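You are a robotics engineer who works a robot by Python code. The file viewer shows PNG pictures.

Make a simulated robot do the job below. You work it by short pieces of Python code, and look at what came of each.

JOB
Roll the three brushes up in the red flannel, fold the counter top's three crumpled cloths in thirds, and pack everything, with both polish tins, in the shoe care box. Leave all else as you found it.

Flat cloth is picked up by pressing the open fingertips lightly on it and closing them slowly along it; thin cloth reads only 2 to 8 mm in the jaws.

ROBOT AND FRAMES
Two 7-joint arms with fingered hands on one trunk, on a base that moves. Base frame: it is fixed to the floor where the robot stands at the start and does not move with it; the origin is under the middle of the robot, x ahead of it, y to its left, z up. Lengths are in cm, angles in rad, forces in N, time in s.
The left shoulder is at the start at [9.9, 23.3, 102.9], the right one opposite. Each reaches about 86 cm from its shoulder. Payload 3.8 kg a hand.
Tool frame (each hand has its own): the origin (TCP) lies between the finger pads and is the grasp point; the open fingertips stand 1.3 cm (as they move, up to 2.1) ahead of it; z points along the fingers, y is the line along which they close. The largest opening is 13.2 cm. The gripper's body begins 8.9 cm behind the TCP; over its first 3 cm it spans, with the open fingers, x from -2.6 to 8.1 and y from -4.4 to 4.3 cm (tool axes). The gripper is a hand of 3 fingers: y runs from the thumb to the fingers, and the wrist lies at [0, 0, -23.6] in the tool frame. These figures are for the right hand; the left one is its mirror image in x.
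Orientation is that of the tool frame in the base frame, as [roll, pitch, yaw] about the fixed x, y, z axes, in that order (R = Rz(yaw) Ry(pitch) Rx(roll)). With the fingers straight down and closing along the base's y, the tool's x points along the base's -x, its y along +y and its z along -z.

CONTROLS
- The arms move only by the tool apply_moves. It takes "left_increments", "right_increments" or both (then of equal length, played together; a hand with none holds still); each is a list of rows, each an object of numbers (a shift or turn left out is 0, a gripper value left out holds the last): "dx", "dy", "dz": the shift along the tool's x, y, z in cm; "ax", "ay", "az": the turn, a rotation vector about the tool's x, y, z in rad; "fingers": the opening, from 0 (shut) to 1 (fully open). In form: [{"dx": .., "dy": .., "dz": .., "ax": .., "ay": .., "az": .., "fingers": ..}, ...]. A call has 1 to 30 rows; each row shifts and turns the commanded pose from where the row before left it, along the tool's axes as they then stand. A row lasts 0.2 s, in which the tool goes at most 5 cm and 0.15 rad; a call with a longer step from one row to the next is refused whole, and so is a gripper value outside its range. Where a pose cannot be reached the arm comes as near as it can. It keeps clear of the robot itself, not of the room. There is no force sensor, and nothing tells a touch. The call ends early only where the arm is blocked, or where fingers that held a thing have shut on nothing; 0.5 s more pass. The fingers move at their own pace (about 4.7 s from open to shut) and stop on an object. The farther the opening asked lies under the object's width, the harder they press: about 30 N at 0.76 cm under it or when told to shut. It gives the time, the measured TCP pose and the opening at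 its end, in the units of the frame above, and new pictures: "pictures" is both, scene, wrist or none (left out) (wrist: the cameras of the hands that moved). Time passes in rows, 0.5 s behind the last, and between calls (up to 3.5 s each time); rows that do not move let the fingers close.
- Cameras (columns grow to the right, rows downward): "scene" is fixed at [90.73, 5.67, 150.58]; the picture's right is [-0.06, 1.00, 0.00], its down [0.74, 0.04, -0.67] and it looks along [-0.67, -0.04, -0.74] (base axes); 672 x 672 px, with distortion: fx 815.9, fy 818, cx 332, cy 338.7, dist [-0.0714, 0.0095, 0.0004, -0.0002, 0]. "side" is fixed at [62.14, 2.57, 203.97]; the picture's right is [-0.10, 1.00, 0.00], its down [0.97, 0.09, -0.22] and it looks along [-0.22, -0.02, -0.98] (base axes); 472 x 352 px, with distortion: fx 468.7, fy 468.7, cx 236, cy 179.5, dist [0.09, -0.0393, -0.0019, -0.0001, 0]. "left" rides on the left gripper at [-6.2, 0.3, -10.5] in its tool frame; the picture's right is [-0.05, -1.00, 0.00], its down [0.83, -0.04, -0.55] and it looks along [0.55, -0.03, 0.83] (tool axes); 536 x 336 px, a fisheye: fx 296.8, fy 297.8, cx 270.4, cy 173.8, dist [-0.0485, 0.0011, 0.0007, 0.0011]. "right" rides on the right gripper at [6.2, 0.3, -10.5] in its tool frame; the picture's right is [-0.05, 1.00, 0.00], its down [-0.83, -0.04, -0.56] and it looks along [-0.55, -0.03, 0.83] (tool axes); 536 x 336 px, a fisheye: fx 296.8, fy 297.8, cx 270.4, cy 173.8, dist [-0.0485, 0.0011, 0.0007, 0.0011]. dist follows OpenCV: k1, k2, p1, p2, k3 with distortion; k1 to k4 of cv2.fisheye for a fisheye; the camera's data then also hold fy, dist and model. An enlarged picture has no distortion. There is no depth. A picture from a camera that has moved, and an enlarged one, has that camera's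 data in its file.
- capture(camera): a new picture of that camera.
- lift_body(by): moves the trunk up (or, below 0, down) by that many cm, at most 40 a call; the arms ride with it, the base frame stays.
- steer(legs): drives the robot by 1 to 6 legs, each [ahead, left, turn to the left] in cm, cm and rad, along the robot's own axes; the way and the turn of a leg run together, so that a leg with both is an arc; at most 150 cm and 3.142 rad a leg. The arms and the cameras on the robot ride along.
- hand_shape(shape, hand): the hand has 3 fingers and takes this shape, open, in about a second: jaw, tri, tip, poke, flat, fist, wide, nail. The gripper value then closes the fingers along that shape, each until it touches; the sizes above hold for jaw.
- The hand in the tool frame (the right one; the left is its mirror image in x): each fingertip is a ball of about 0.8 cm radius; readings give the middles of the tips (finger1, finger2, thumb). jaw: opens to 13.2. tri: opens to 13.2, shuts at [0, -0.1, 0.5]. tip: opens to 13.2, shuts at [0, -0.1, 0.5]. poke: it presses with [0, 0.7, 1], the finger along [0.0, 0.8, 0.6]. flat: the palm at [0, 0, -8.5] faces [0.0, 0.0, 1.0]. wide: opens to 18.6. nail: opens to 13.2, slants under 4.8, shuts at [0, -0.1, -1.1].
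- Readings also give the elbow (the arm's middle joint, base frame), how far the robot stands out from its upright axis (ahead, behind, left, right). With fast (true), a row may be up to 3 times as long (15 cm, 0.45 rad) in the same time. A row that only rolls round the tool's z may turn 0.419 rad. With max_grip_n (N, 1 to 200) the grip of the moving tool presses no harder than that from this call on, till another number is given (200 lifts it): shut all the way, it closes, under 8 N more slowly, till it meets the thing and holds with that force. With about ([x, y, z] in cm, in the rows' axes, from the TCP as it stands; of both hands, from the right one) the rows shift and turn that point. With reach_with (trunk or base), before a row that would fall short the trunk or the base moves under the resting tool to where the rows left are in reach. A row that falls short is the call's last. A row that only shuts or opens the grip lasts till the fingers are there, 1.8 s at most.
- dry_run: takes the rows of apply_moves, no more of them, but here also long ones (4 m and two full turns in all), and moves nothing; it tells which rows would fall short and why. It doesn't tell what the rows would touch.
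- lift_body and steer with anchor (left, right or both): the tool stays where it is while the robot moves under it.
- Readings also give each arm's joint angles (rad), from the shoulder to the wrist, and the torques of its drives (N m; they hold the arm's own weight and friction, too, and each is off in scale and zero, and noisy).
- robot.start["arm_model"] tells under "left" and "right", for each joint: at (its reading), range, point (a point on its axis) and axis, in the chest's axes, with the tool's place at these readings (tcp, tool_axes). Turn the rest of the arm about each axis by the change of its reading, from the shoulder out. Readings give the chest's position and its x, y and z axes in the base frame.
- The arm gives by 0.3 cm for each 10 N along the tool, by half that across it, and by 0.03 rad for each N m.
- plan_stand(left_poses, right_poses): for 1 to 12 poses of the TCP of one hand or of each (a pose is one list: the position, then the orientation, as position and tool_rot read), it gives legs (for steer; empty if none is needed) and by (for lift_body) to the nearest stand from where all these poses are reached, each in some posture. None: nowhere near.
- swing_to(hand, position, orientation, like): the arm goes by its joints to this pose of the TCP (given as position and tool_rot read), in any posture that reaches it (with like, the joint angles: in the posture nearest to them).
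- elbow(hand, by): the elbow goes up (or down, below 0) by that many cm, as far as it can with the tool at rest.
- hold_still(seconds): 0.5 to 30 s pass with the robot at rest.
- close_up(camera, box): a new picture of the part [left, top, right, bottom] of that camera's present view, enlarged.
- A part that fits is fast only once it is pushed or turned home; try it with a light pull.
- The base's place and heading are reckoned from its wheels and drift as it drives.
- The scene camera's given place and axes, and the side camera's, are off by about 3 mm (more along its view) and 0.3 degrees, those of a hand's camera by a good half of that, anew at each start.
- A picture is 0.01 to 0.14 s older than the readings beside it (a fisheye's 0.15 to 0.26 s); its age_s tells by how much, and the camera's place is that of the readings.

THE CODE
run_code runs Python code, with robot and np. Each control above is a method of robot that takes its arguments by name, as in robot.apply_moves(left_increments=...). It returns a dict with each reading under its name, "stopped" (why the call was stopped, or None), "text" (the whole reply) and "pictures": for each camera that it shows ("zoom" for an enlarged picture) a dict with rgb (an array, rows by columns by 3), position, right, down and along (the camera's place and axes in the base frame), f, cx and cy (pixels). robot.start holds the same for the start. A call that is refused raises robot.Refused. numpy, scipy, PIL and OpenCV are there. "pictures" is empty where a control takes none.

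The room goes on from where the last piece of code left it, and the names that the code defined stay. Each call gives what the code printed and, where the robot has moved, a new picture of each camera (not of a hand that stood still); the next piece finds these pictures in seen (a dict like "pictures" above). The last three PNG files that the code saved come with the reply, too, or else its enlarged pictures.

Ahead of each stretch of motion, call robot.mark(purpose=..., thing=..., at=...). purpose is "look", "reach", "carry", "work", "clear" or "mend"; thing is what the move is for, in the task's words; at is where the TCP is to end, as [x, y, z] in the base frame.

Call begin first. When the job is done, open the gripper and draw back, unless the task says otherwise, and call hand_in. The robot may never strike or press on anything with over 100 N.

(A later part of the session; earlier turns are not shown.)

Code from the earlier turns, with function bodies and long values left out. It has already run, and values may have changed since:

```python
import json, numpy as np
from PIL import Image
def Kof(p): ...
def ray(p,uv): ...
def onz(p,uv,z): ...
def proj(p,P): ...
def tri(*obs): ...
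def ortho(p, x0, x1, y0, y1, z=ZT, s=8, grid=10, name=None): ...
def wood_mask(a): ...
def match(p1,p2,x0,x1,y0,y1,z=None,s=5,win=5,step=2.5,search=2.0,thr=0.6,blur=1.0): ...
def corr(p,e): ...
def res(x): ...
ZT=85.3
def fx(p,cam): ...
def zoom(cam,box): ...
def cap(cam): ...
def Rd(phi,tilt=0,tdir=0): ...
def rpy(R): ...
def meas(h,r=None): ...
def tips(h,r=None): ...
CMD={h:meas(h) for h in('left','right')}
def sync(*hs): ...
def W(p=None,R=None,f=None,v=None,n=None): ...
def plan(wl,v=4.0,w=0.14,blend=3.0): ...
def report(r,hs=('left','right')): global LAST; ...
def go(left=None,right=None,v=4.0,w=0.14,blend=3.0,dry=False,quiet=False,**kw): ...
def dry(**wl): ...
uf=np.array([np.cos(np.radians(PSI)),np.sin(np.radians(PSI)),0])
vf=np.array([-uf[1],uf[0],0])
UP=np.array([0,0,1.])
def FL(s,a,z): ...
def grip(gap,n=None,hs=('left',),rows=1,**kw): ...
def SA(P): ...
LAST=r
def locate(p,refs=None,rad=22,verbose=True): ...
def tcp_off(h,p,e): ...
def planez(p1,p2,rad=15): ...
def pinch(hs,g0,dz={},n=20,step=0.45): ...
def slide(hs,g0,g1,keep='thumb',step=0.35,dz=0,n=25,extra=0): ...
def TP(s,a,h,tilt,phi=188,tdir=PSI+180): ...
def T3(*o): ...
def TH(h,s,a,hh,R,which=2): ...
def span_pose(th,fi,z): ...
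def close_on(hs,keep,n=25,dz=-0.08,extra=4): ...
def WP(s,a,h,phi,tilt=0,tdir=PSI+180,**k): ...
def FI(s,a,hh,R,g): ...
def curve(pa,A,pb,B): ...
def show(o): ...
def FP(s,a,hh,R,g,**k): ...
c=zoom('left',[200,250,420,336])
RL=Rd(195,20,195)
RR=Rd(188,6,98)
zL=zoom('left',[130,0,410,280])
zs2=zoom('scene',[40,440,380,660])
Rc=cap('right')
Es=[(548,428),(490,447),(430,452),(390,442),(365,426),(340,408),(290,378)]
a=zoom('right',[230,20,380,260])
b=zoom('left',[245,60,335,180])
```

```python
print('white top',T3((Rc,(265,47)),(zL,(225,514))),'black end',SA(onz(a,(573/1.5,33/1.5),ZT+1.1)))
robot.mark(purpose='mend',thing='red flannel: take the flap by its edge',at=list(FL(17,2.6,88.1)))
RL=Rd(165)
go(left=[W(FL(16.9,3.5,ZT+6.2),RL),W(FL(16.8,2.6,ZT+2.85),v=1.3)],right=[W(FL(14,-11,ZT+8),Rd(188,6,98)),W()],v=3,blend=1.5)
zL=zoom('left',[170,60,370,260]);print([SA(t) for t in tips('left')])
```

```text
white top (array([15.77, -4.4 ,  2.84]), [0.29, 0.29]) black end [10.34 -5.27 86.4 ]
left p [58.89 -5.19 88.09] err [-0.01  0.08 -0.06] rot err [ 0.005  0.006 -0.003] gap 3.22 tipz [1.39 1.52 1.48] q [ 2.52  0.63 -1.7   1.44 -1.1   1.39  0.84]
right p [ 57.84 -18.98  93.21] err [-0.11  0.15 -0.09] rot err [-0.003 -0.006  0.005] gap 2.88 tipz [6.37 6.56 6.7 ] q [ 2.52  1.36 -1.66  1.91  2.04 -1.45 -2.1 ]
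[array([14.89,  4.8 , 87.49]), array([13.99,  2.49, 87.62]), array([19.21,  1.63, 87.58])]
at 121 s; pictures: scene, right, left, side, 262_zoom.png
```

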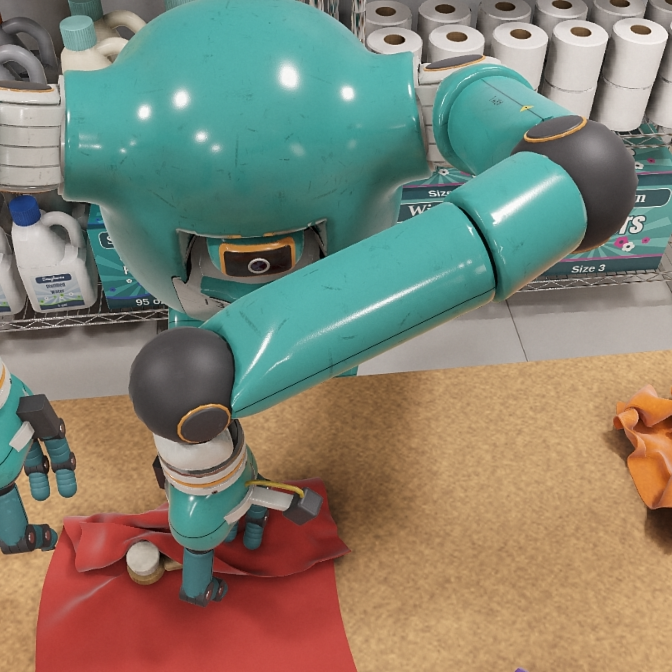

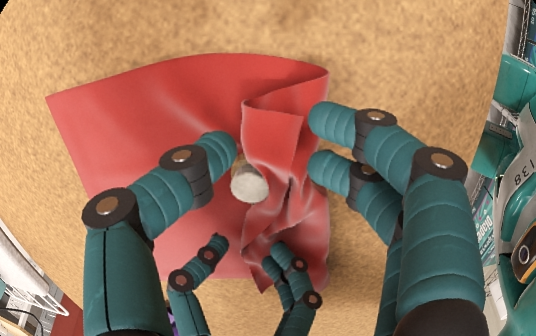

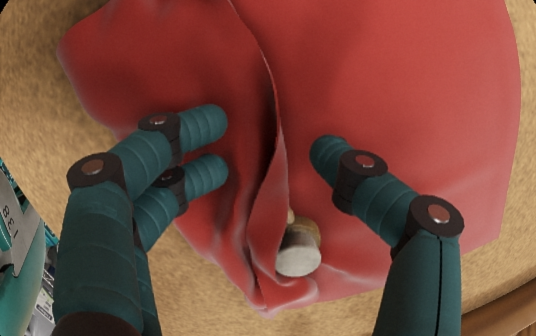

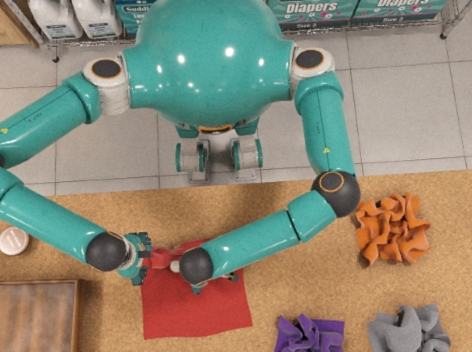

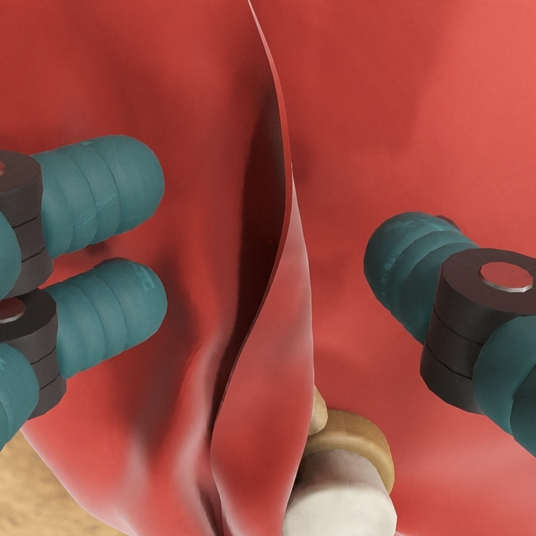

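```python
close_on(('left',),{'left':None},n=12,dz=-0.3,extra=2)
zL=zoom('left',[170,60,370,260])
robot.mark(purpose='mend',thing='red flannel: open the flap',at=list(FL(9,2.6,94)))
go(left=[WP(15.5,2.6,6,175),WP(12.5,2.6,8.7,188),WP(9,2.6,9.3,190)],v=1.8)
zR=zoom('right',[170,30,430,290]);zs2=zoom('scene',[40,400,380,640])
```

```text
left p [58.84 -5.17 87.89] err [-0.06  0.1   0.04] rot err [ 0.004  0.007 -0.001] gap 0.0 tipz [1.34 1.35 1.41] q [ 2.52  0.63 -1.7   1.44 -1.1   1.39  0.84]
left [[-1.22, 0.32, 0.45], [1.2, 0.32, 0.44], [-0.02, -0.14, 0.38]]
left p [51.14 -6.18 94.62] err [-0.03  0.14  0.02] rot err [0.002 0.007 0.   ] gap 0.0 tipz [8.05 8.04 8.1 ] q [ 2.7   0.72 -1.68  1.68 -0.96  1.4   1.44]
at 127 s; pictures: scene, left, side, 265_zoom.png, 267_zoom.png, 268_zoom.png
```

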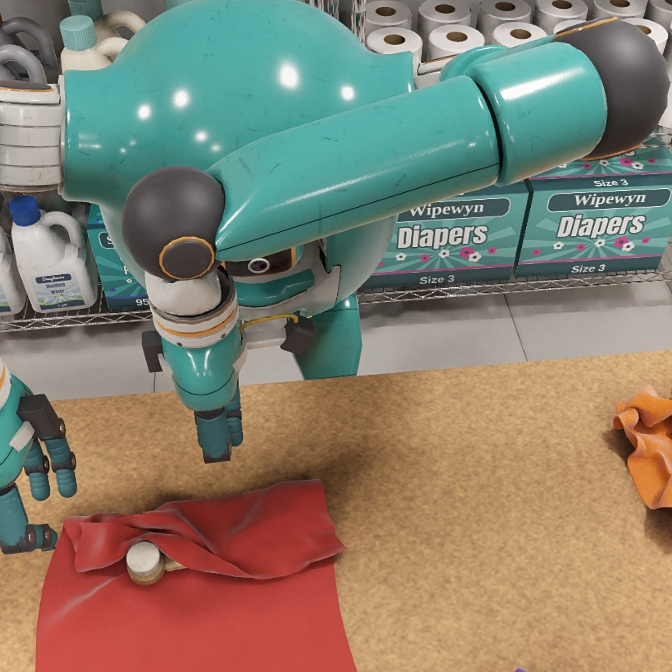

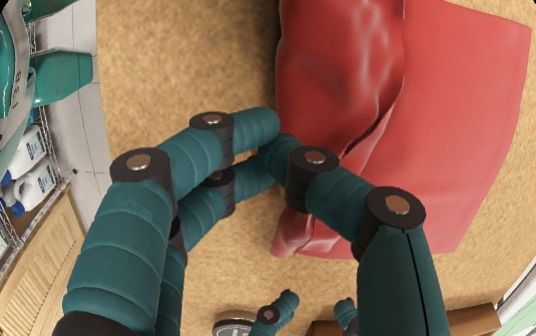

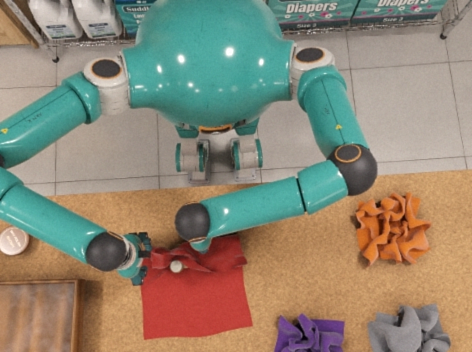

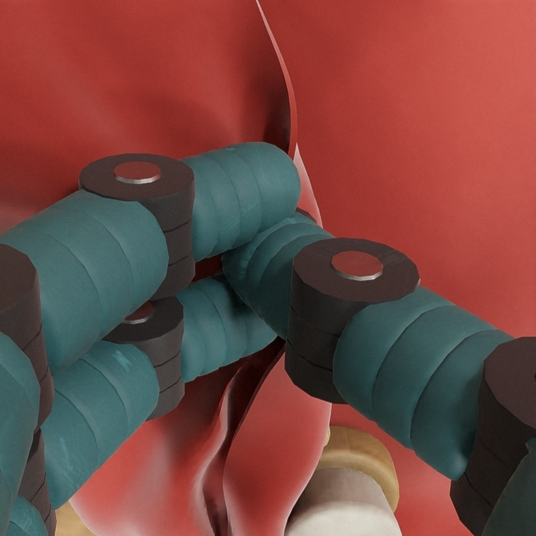

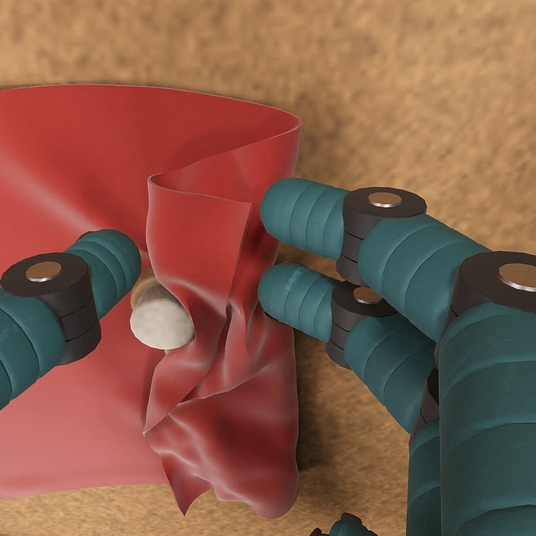

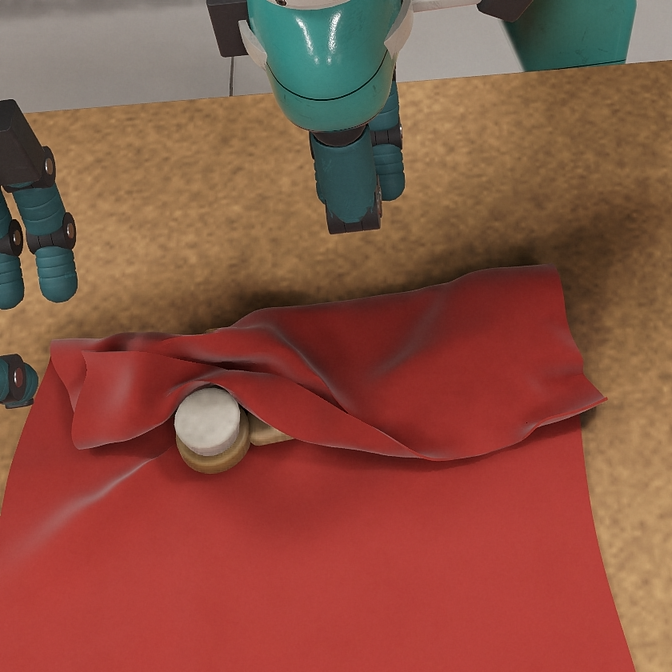

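```python
robot.mark(purpose='mend',thing='red flannel: gather the flap in the middle',at=list(FL(13.5,-0.3,88)))
go(right=[W(FL(13.8,-3,ZT+6.5),Rd(190),4.9,n=5),W(FL(13.8,-.3,ZT+5.3),v=1.5),W(FL(13.8,-.3,ZT+2.75),v=1.3)],left=[WP(11,11,9,190,6,280,f=3.2),WP(12,12,8.5,190,6,280),W()],v=3,blend=1)
zR=zoom('right',[150,20,410,280]);print([SA(t) for t in tips('right')])
```

```text
left p [52.85  3.52 93.9 ] err [-0.03  0.12  0.1 ] rot err [0.003 0.002 0.   ] gap 3.19 tipz [7.23 7.35 7.28] q [ 2.62  1.04 -1.68  1.84 -1.03  1.36  1.28]
right p [56.17 -8.39 87.97] err [-0.15  0.16 -0.08] rot err [-0.004 -0.002  0.001] gap 4.87 tipz [1.37 1.31 1.53] q [ 2.5   0.98 -1.7   1.83  1.97 -1.37 -1.89]
[array([10.46, -1.4 , 87.47]), array([10.4 ,  0.97, 87.41]), array([1.710e+01, 1.000e-02, 8.763e+01])]
at 129 s; pictures: scene, right, left, side, 271_zoom.png
```

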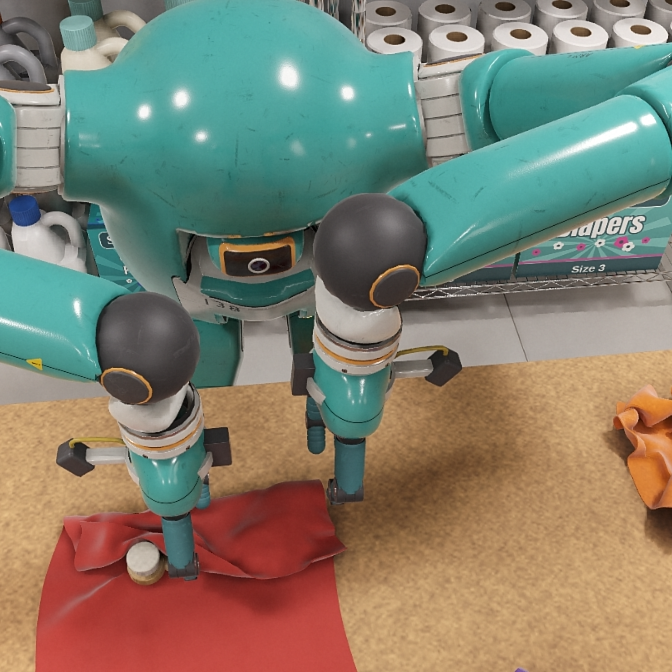

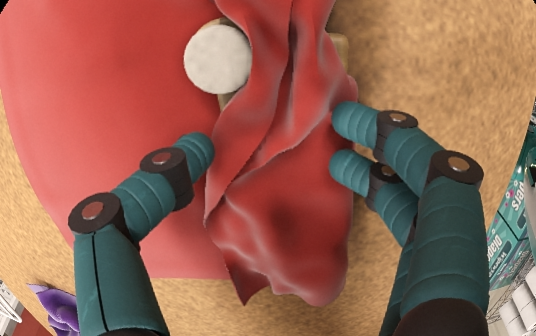

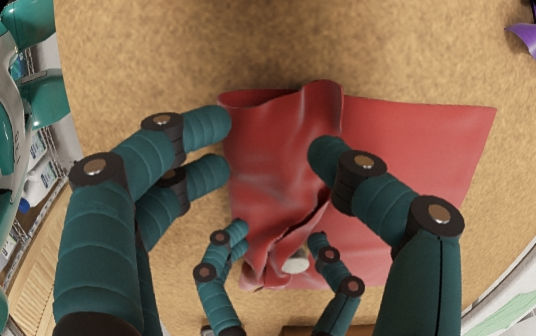

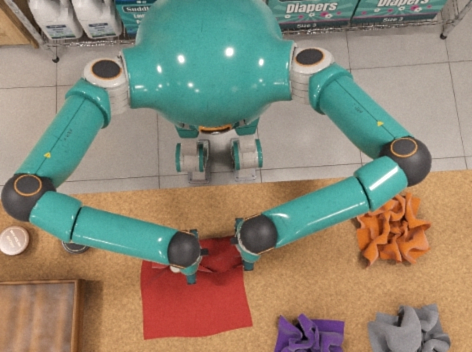

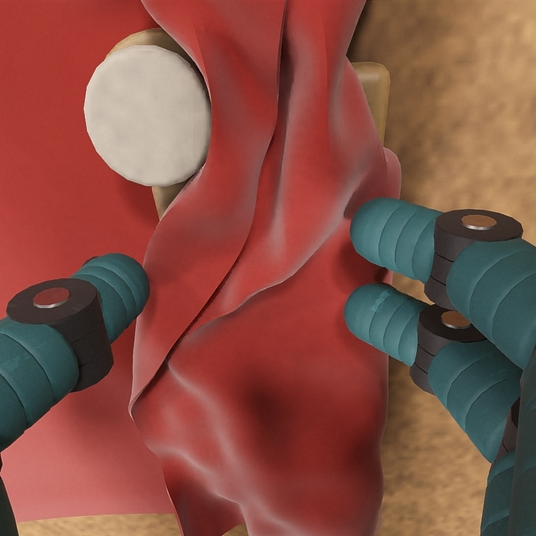

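```python
close_on(('right',),{'right':None},n=12,dz=-0.05,extra=2)
go(right=[W(CMD['right'][0]+2.8*UP-0.8*uf,v=1.3)])
print(LAST['right_fingertips'])
zR=zoom('right',[150,20,410,280]);zL=zoom('left',[180,70,420,310])
```

```text
right p [56.21 -8.42 88.07] err [-0.11  0.13  0.07] rot err [-0.003 -0.004  0.001] gap 0.0 tipz [1.26 1.26 1.37] q [ 2.5   0.98 -1.7   1.83  1.97 -1.37 -1.89]
right [[1.29, 0.59, 0.71], [-1.23, 0.49, 0.7], [0.11, -0.97, 0.6]]
right p [55.35 -8.6  90.8 ] err [-0.17  0.06  0.  ] rot err [-0.003 -0.004  0.001] gap 0.0 tipz [3.94 4.16 4.19] q [ 2.54  1.   -1.66  1.84  2.01 -1.42 -1.88]
[[1.24, 0.7, 0.76], [-1.22, 0.46, 0.53], [-0.02, -0.82, 0.51]]
at 135 s; pictures: scene, right, side, 275_zoom.png, 276_zoom.png
```

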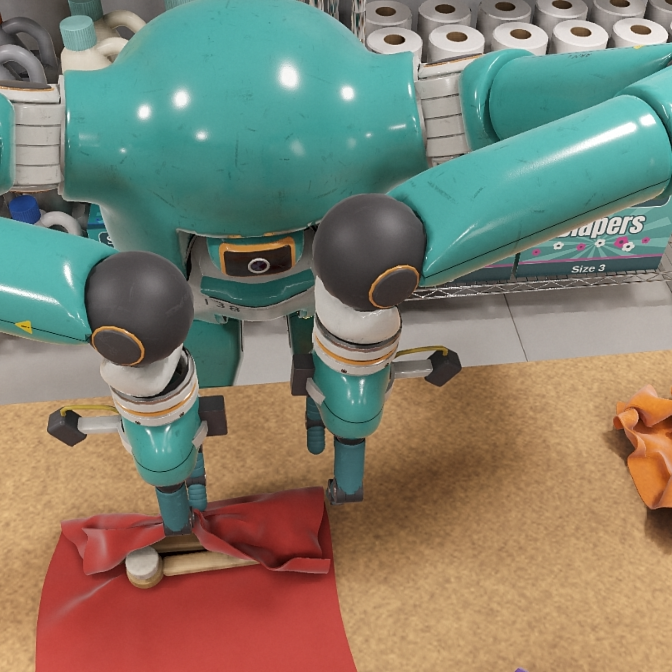

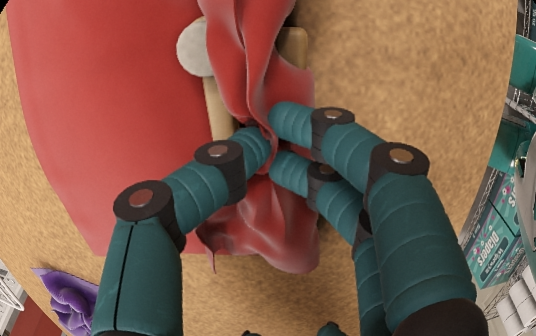

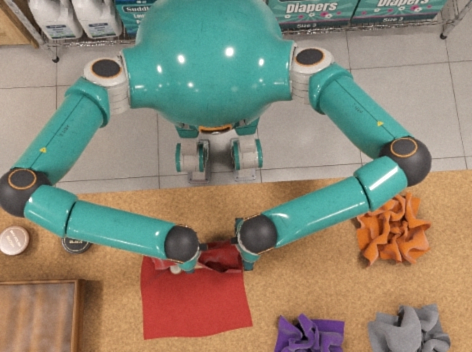

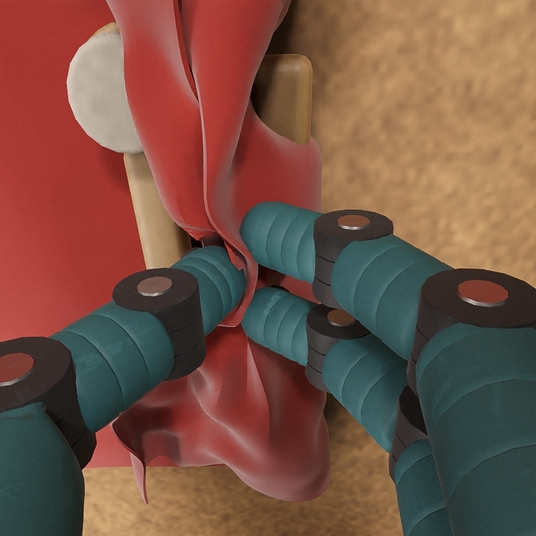

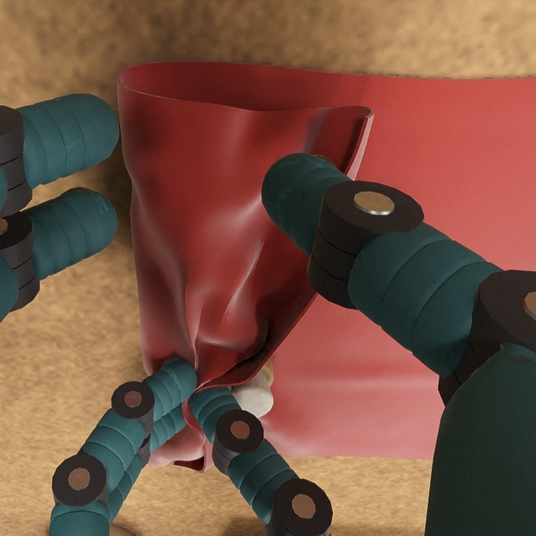

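```python
robot.mark(purpose='mend',thing='red flannel: open the flap',at=list(FL(5,0,88.5)))
go(right=[WP(10,-.3,5.8,190),WP(7,-.3,5.0,190),WP(5,-.3,3.4,190)],v=1.3,blend=1.5)
zR=zoom('right',[100,0,400,300]);zL=zoom('left',[160,70,400,310]);zs2=zoom('scene',[40,400,380,640])
```

```text
right p [47.44 -9.71 88.66] err [-0.16  0.02 -0.04] rot err [-0.005  0.001  0.002] gap 0.0 tipz [1.89 2.02 2.05] q [ 2.57  1.05 -1.66  2.14  2.   -1.33 -1.64]
at 137 s; pictures: scene, right, side, 279_zoom.png, 280_zoom.png, 281_zoom.png
```

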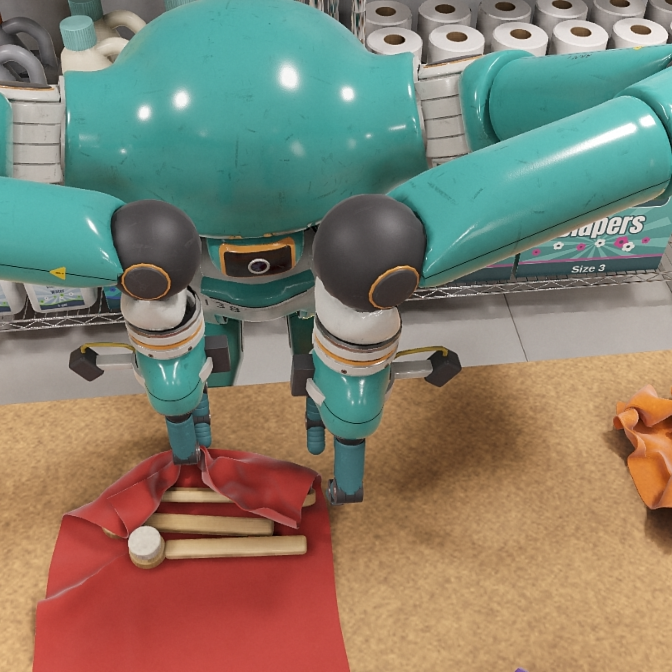

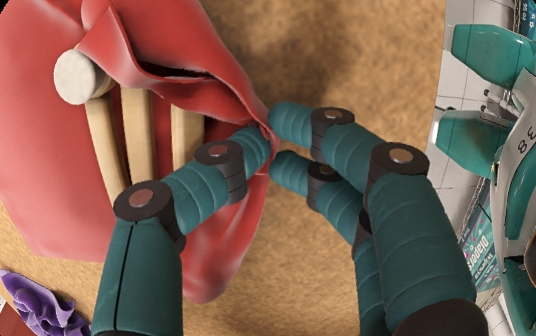

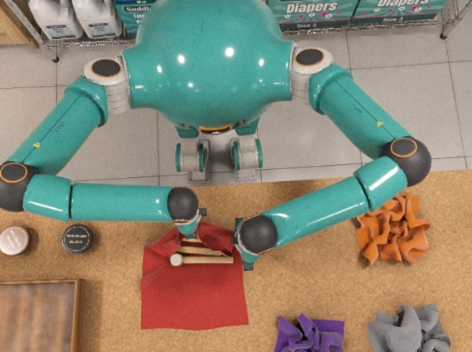

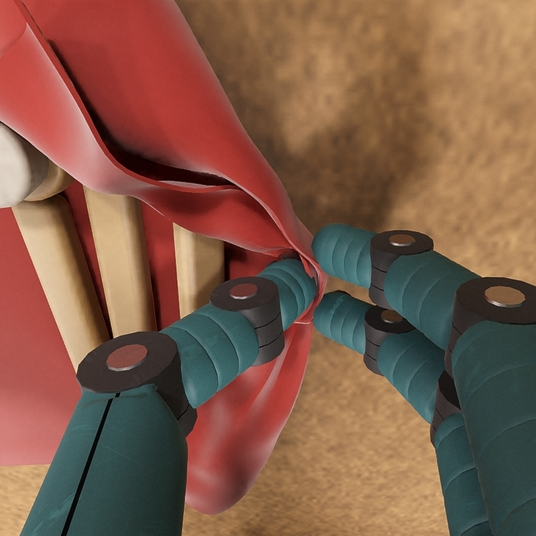

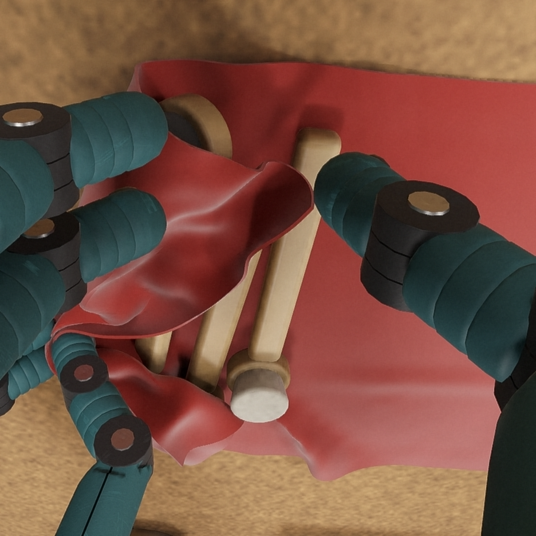

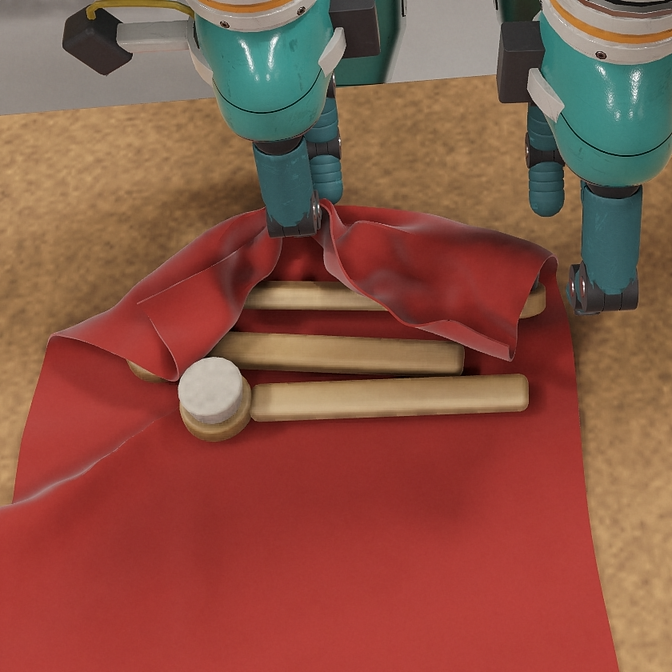

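```python
zL=zoom('left',[160,70,400,310]);zs2=zoom('scene',[40,400,380,640])
print('white',T3((zL,(259,404)),(zs2,(210,383))),'end',T3((zL,(321,132)),(zs2,(527,386))))
print('brown end',SA(onz(zs2,(462,355),ZT+1.1)),'brown mid',SA(onz(zs2,(260,344),ZT+1.1)),'black',SA(onz(zs2,(260,291),ZT+1.1)),SA(onz(zs2,(350,293),ZT+1.1)),'black head',SA(onz(zL,(200,125),ZT+1.2)))
print('L edge');show(curve(zs2,[(327,245),(345,277),(390,310),(415,325),(445,320),(480,333),(515,348)],zL,[(50,350),(80,338),(150,335),(200,308),(240,270),(265,240),(295,228),(315,200)]))
print('L side');show(curve(zs2,[(515,358),(520,315),(540,275),(555,258)],zL,[(310,185),(285,163),(255,168),(200,148),(165,132),(130,90),(140,64)]))
a=zoom('left',[190,110,330,250]);Image.fromarray(a['rgb']).save('a.png')
b=zoom('right',[40,0,260,130]);Image.fromarray(b['rgb']).resize((804,804),Image.LANCZOS).save('b.png')
c=zoom('side',[135,205,260,335]);ortho(c,40,76,-26,10,z=ZT+1.5,s=25,grid=2,name='c.png')
```

```text
white (array([14.45, -4.2 ,  2.91]), [0.15, 0.15]) end (array([14.95,  9.68,  1.28]), [0.03, 0.03])
brown end [13.08  6.84 86.4 ] brown mid [11.78 -2.37 86.4 ] black [ 8.95 -2.52 86.4 ] [ 9.4  1.7 86.4] black head [10.77  9.47 86.5 ]
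L edge
   [8.29 0.88 3.59] 0.01
   [10.07  1.74  3.56] 0.0
   [11.89  3.77  3.45] 0.01
   [12.67  4.88  3.29] 0.0
   [12.94  6.25  4.  ] 0.0
   [13.97  7.78  4.42] 0.0
   [14.65  9.15  4.36] 0.16
L side
   [14.6   9.11  3.46] 0.19
   [12.76  9.58  3.68] 0.0
   [ 8.48 10.68  0.07] 0.0
   [11.19 11.27  5.68] 0.0
at 137 s; pictures: a.png, b.png, c.png
```

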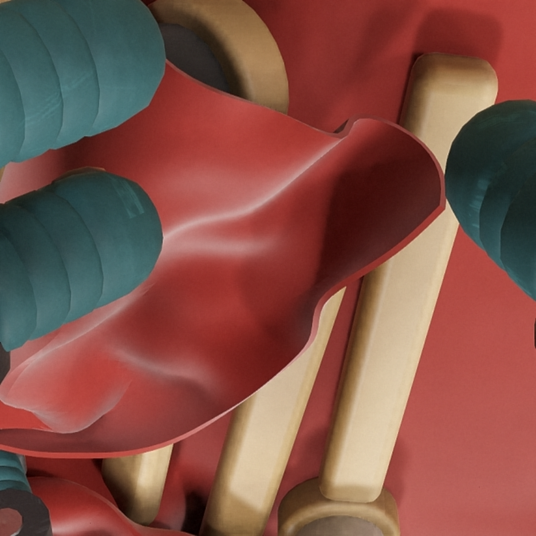

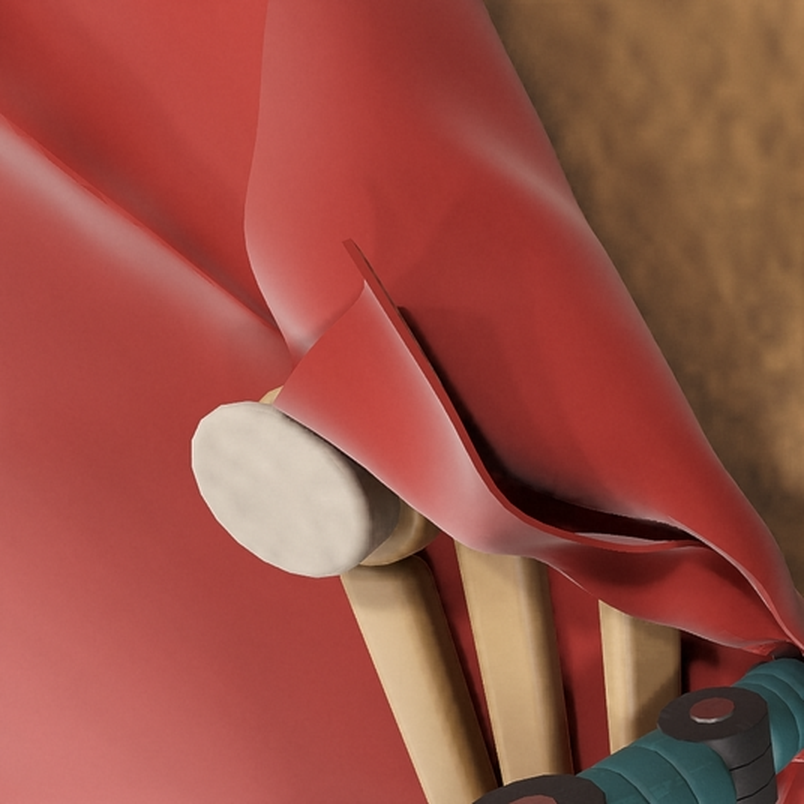

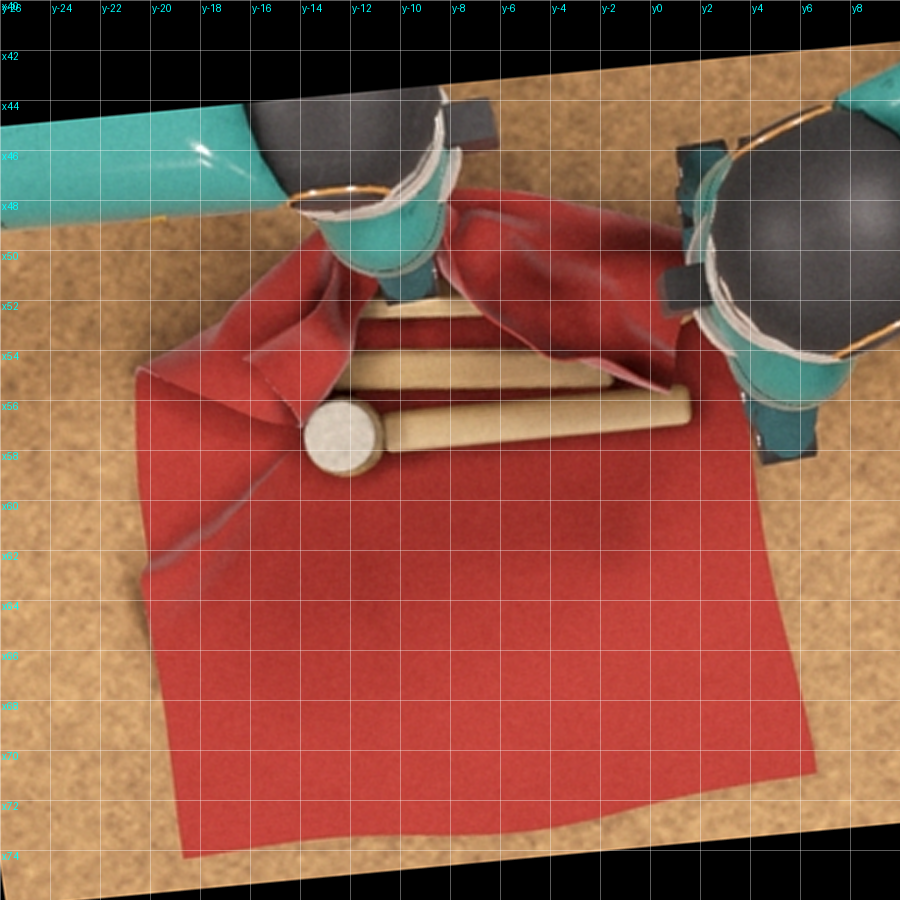

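```python
robot.mark(purpose='mend',thing='three brushes: slide them together',at=list(FL(17,1.8,86.7)))
R=Rd(188,3,188)
def TPo(s,a,hh,R,g,**k): return W(FL(s,a,ZT+hh)-R@np.array([0,-g/2-.88,.42]),R,**k)
go(left=[TPo(20.3,8,7.5,R,1.5,f=1.5),TPo(20.3,1.8,4,R,1.5),TPo(20.3,1.8,0.85,R,1.5,v=1.2)],v=2.5,blend=1.5)
zL=zoom('left',[130,20,410,300]);print([SA(t) for t in tips('left')])
```

```text
left p [60.92 -5.71 86.9 ] err [0.03 0.11 0.25] rot err [0.004 0.001 0.005] gap 1.55 tipz [0.41 0.37 0.42] q [ 2.49  0.56 -1.73  1.28 -1.04  1.41  1.14]
[array([17.24,  3.12, 86.51]), array([17.1 ,  0.7 , 86.47]), array([20.32,  1.95, 86.52])]
at 139 s; pictures: scene, left, side, 289_zoom.png
```

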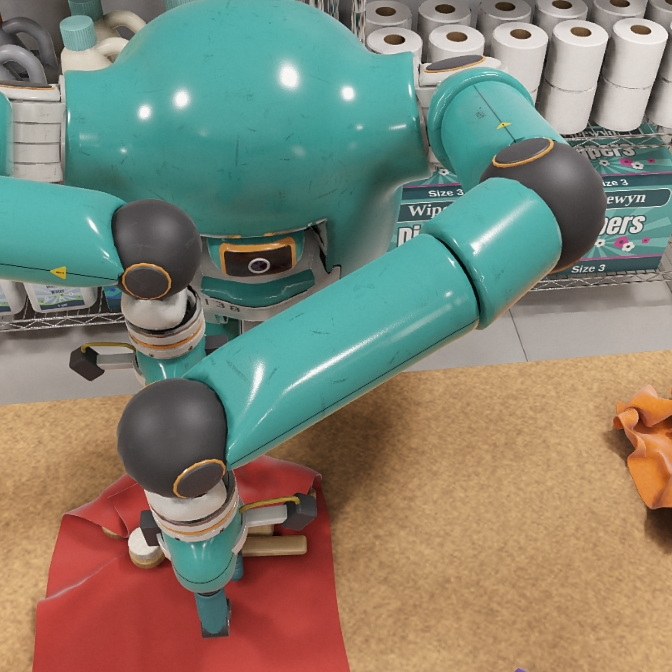

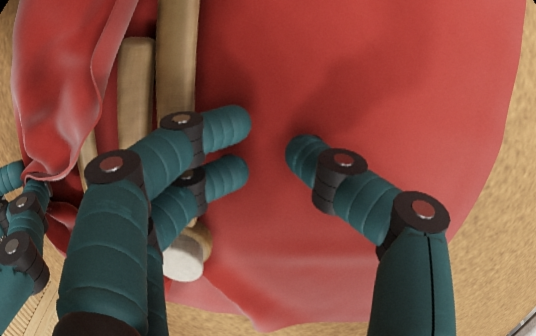

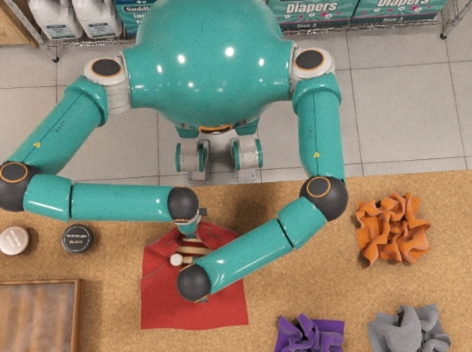

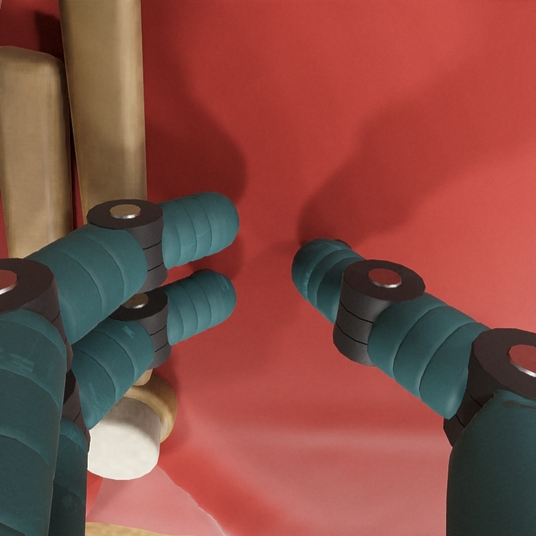

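```python
p,R=CMD['left'];N=9;gs=np.linspace(1.5,5.5,N+1)[1:];d=np.array([0,2.0/N,0])+R.T@(UP*(0.03/N))
r=robot.apply_moves(left_increments=[dict(dx=float(d[0]),dy=float(d[1]),dz=float(d[2]),fingers=float(g/13.2)) for g in gs]);CMD['left']=(p+N*R@d,R);report(r,('left',))
zL=zoom('left',[20,0,360,320]);zR=zoom('right',[60,0,360,300]);print([SA(t) for t in tips('left')])
```

```text
left p [58.76 -6.12 87.02] err [-0.15 -0.02  0.23] rot err [ 0.003 -0.001  0.005] gap 6.04 tipz [0.66 0.66 0.32] q [ 2.51  0.59 -1.73  1.38 -1.04  1.39  1.21]
[array([12.95,  2.97, 86.76]), array([12.7 ,  0.5 , 86.76]), array([20.54,  1.75, 86.42])]
at 143 s; pictures: scene, left, side, 292_zoom.png, 293_zoom.png
```

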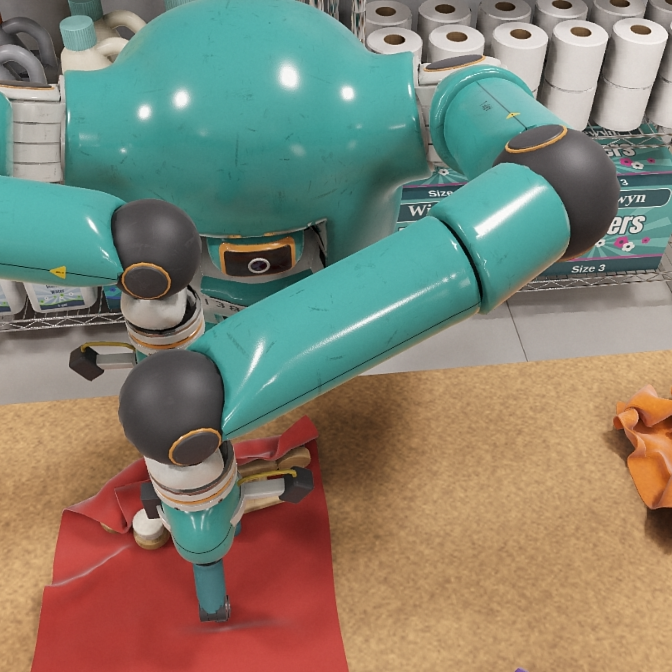

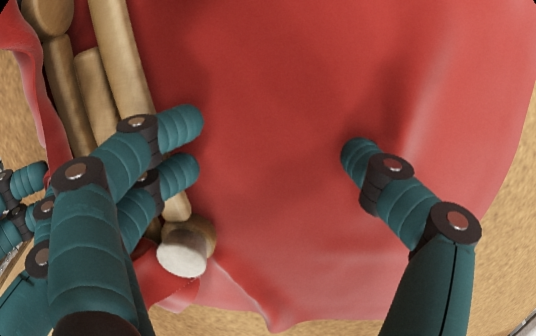

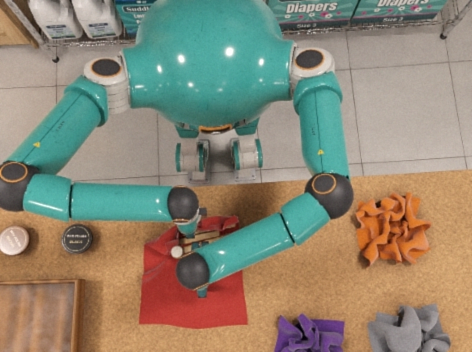

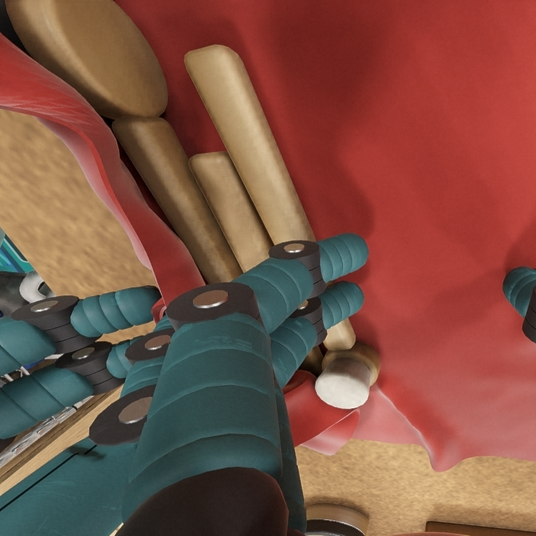

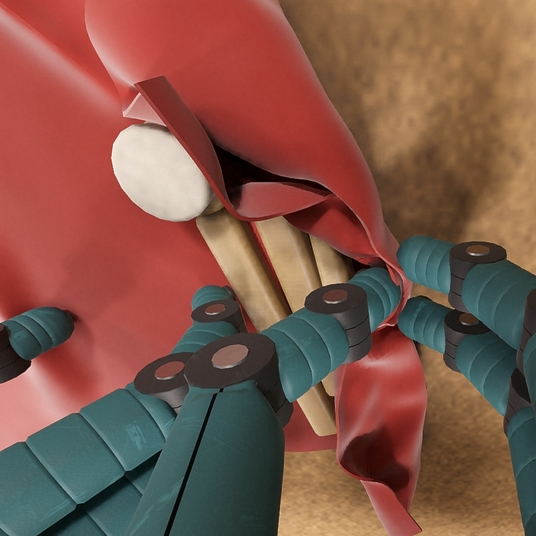

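```python
robot.mark(purpose='reach',thing='red flannel: left corner of the flap',at=list(FL(6,9,92)))
p,R=CMD['left']
go(left=[W(p+1.5*UP+0.8*uf,v=1.5,f=3.6),W(p+7*UP+1*vf,v=3),WP(9,11,11.5,195,6,285)],blend=2)
zL=zoom('left',[130,0,430,300]);zs2=zoom('scene',[40,380,380,640]);zR=zoom('right',[130,100,400,336])
```

```text
left p [50.06  2.08 96.77] err [ 0.01  0.07 -0.03] rot err [ 0.002 -0.     0.002] gap 3.63 tipz [10.   10.27 10.29] q [ 2.66  1.05 -1.61  1.9  -1.    1.41  1.46]
at 145 s; pictures: scene, left, side, 296_zoom.png, 297_zoom.png, 298_zoom.png
```

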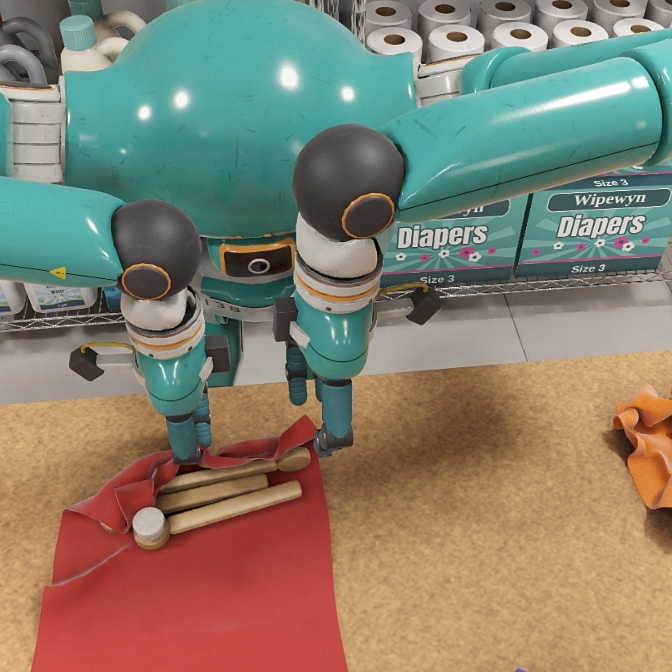

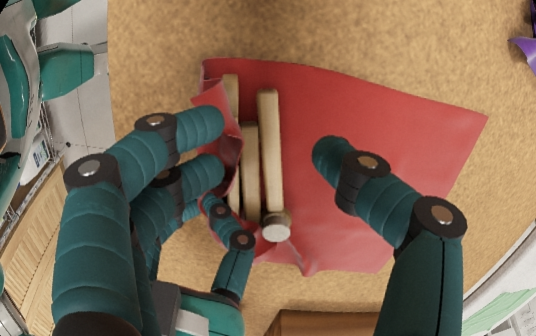

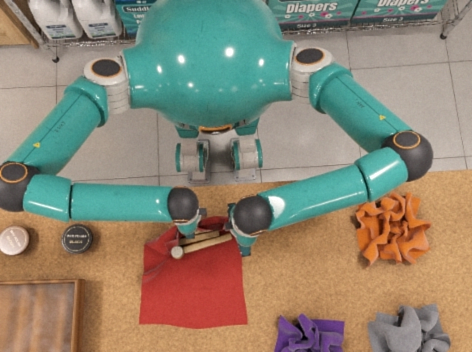

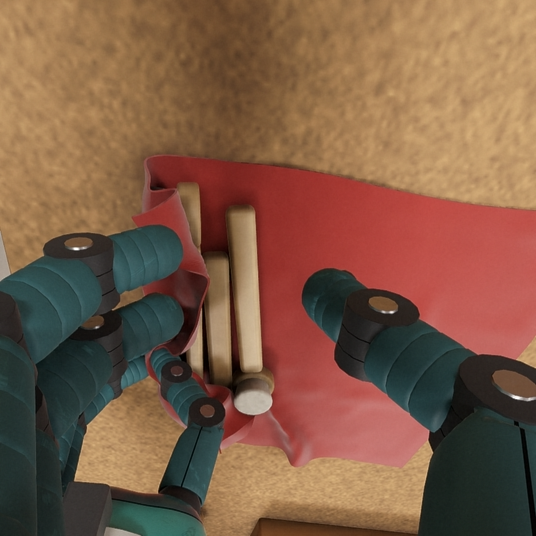

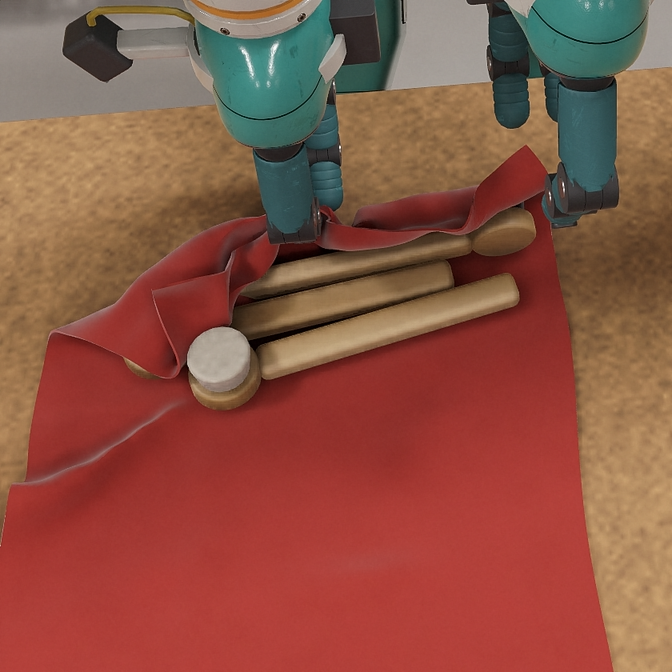

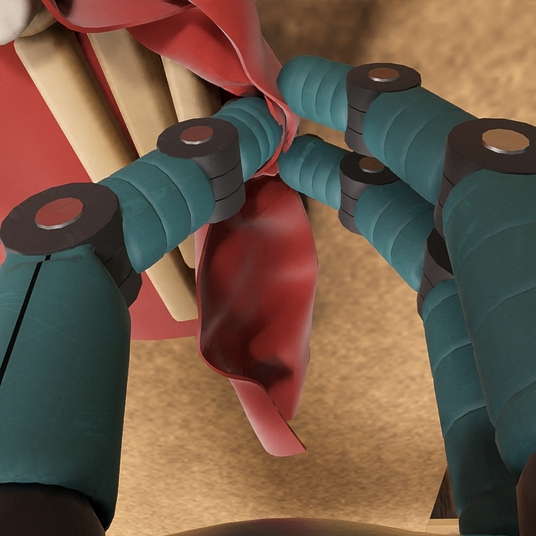

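```python
print('corner',T3((zs2,(527,146)),(zL,(132,219)),(zR,(306,451))),'crease end',T3((zs2,(547,177)),(zL,(177,189))))
print('edge');show(curve(zs2,[(500,168),(476,188),(468,225),(420,240),(380,250)],zR,[(306,451),(285,420),(262,385),(225,375),(202,355),(197,300),(205,235)]))
print('edge via L');show(curve(zs2,[(468,225),(420,240),(380,250)],zL,[(190,240),(207,275),(200,320),(185,352)]))
print('white',T3((zL,(253,399)),(zs2,(219,352))),'end',T3((zL,(242,208)),(zs2,(518,285))),'black head top',T3((zL,(190,215)),(zs2,(503,214))))
a=zoom('scene',[255,405,335,485]);Image.fromarray(a['rgb']).save('a.png')
b=zoom('left',[175,50,275,170]);Image.fromarray(b['rgb']).save('b.png')
c=zoom('side',[135,205,260,335]);ortho(c,40,76,-26,10,z=ZT+1.5,s=25,grid=2,name='c.png')
```

```text
corner (array([ 4.34, 10.23,  5.86]), [0.31, 0.25, 0.33]) crease end (array([ 6.09, 11.29,  5.22]), [0.04, 0.04])
edge
   [5.1  9.09 4.89] 0.0
   [6.12 7.91 4.8 ] 0.0
   [7.55 7.45 3.91] 0.01
   [7.5  5.13 2.86] 0.0
   [7.39 3.38 2.48] 0.27
edge via L
   [7.02 7.42 3.13] 0.0
   [7.8  5.16 3.3 ] 0.01
   [7.8  3.24 2.69] 0.0
white (array([12.44, -4.03,  2.64]), [0.17, 0.17]) end (array([9.2 , 9.46, 1.29]), [0.18, 0.18]) black head top (array([6.54, 9.16, 3.05]), [0.09, 0.09])
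at 145 s; pictures: a.png, b.png, c.png
```

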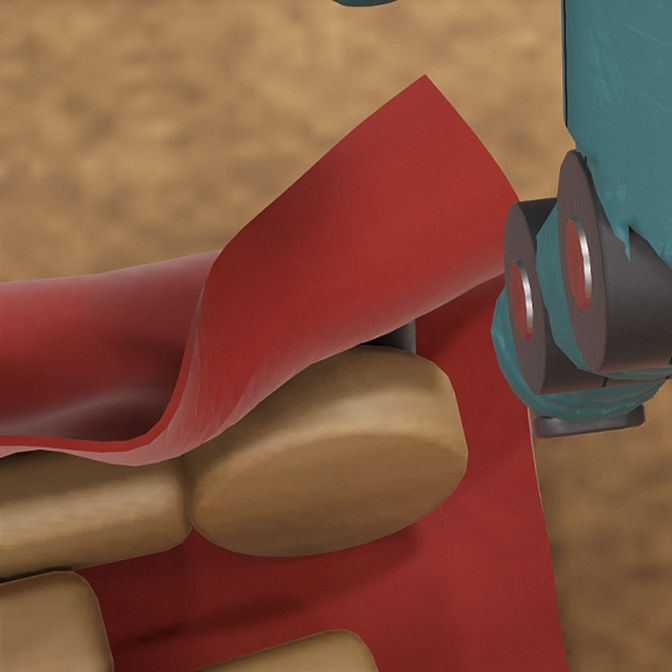

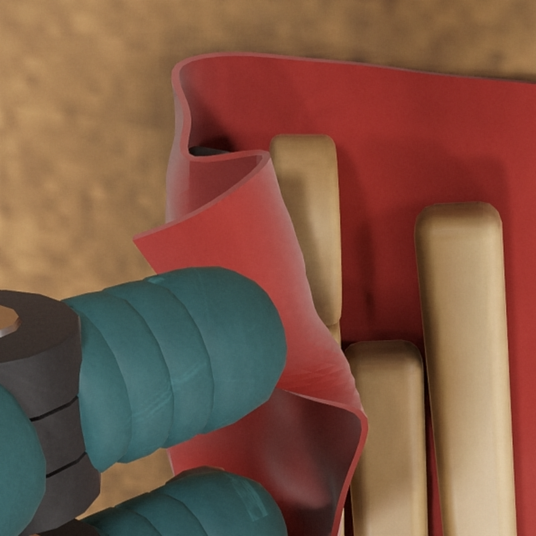

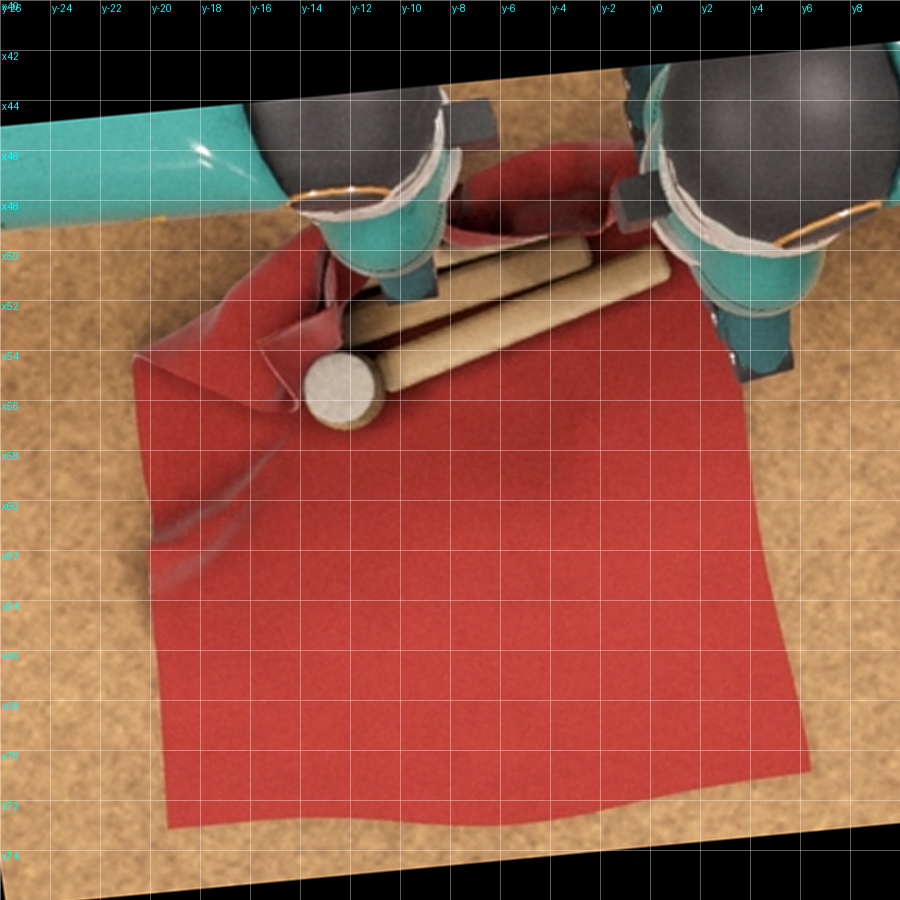

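```python
R=Rd(204,10,290)
go(left=[TPo(7.8,10.2,8,R,3.6),TPo(7.8,10.1,4.7,R,3.6,v=1.3)],v=2.5,blend=1)
zL=zoom('left',[170,60,370,260])
close_on(('left',),{'left':'thumb'},n=12,dz=0,extra=2)
zL2=zoom('left',[170,60,370,260]);zR=zoom('right',[190,170,360,336])
```

```text
left p [4.647e+01 7.000e-02 9.046e+01] err [-0.03  0.13  0.01] rot err [ 0.002  0.002 -0.001] gap 3.63 tipz [3.65 4.09 3.95] q [ 2.61  1.06 -1.66  2.14 -1.13  1.18  1.8 ]
left p [48.54  0.93 90.5 ] err [0.01 0.1  0.08] rot err [ 0.002  0.002 -0.003] gap 0.0 tipz [3.64 3.89 3.9 ] q [ 2.58  1.07 -1.66  2.08 -1.13  1.2   1.73]
left [[-1.24, 0.36, 0.56], [1.21, 0.5, 0.73], [0.11, -0.56, 0.52]]
at 149 s; pictures: scene, left, side, 304_zoom.png, 306_zoom.png, 307_zoom.png
```

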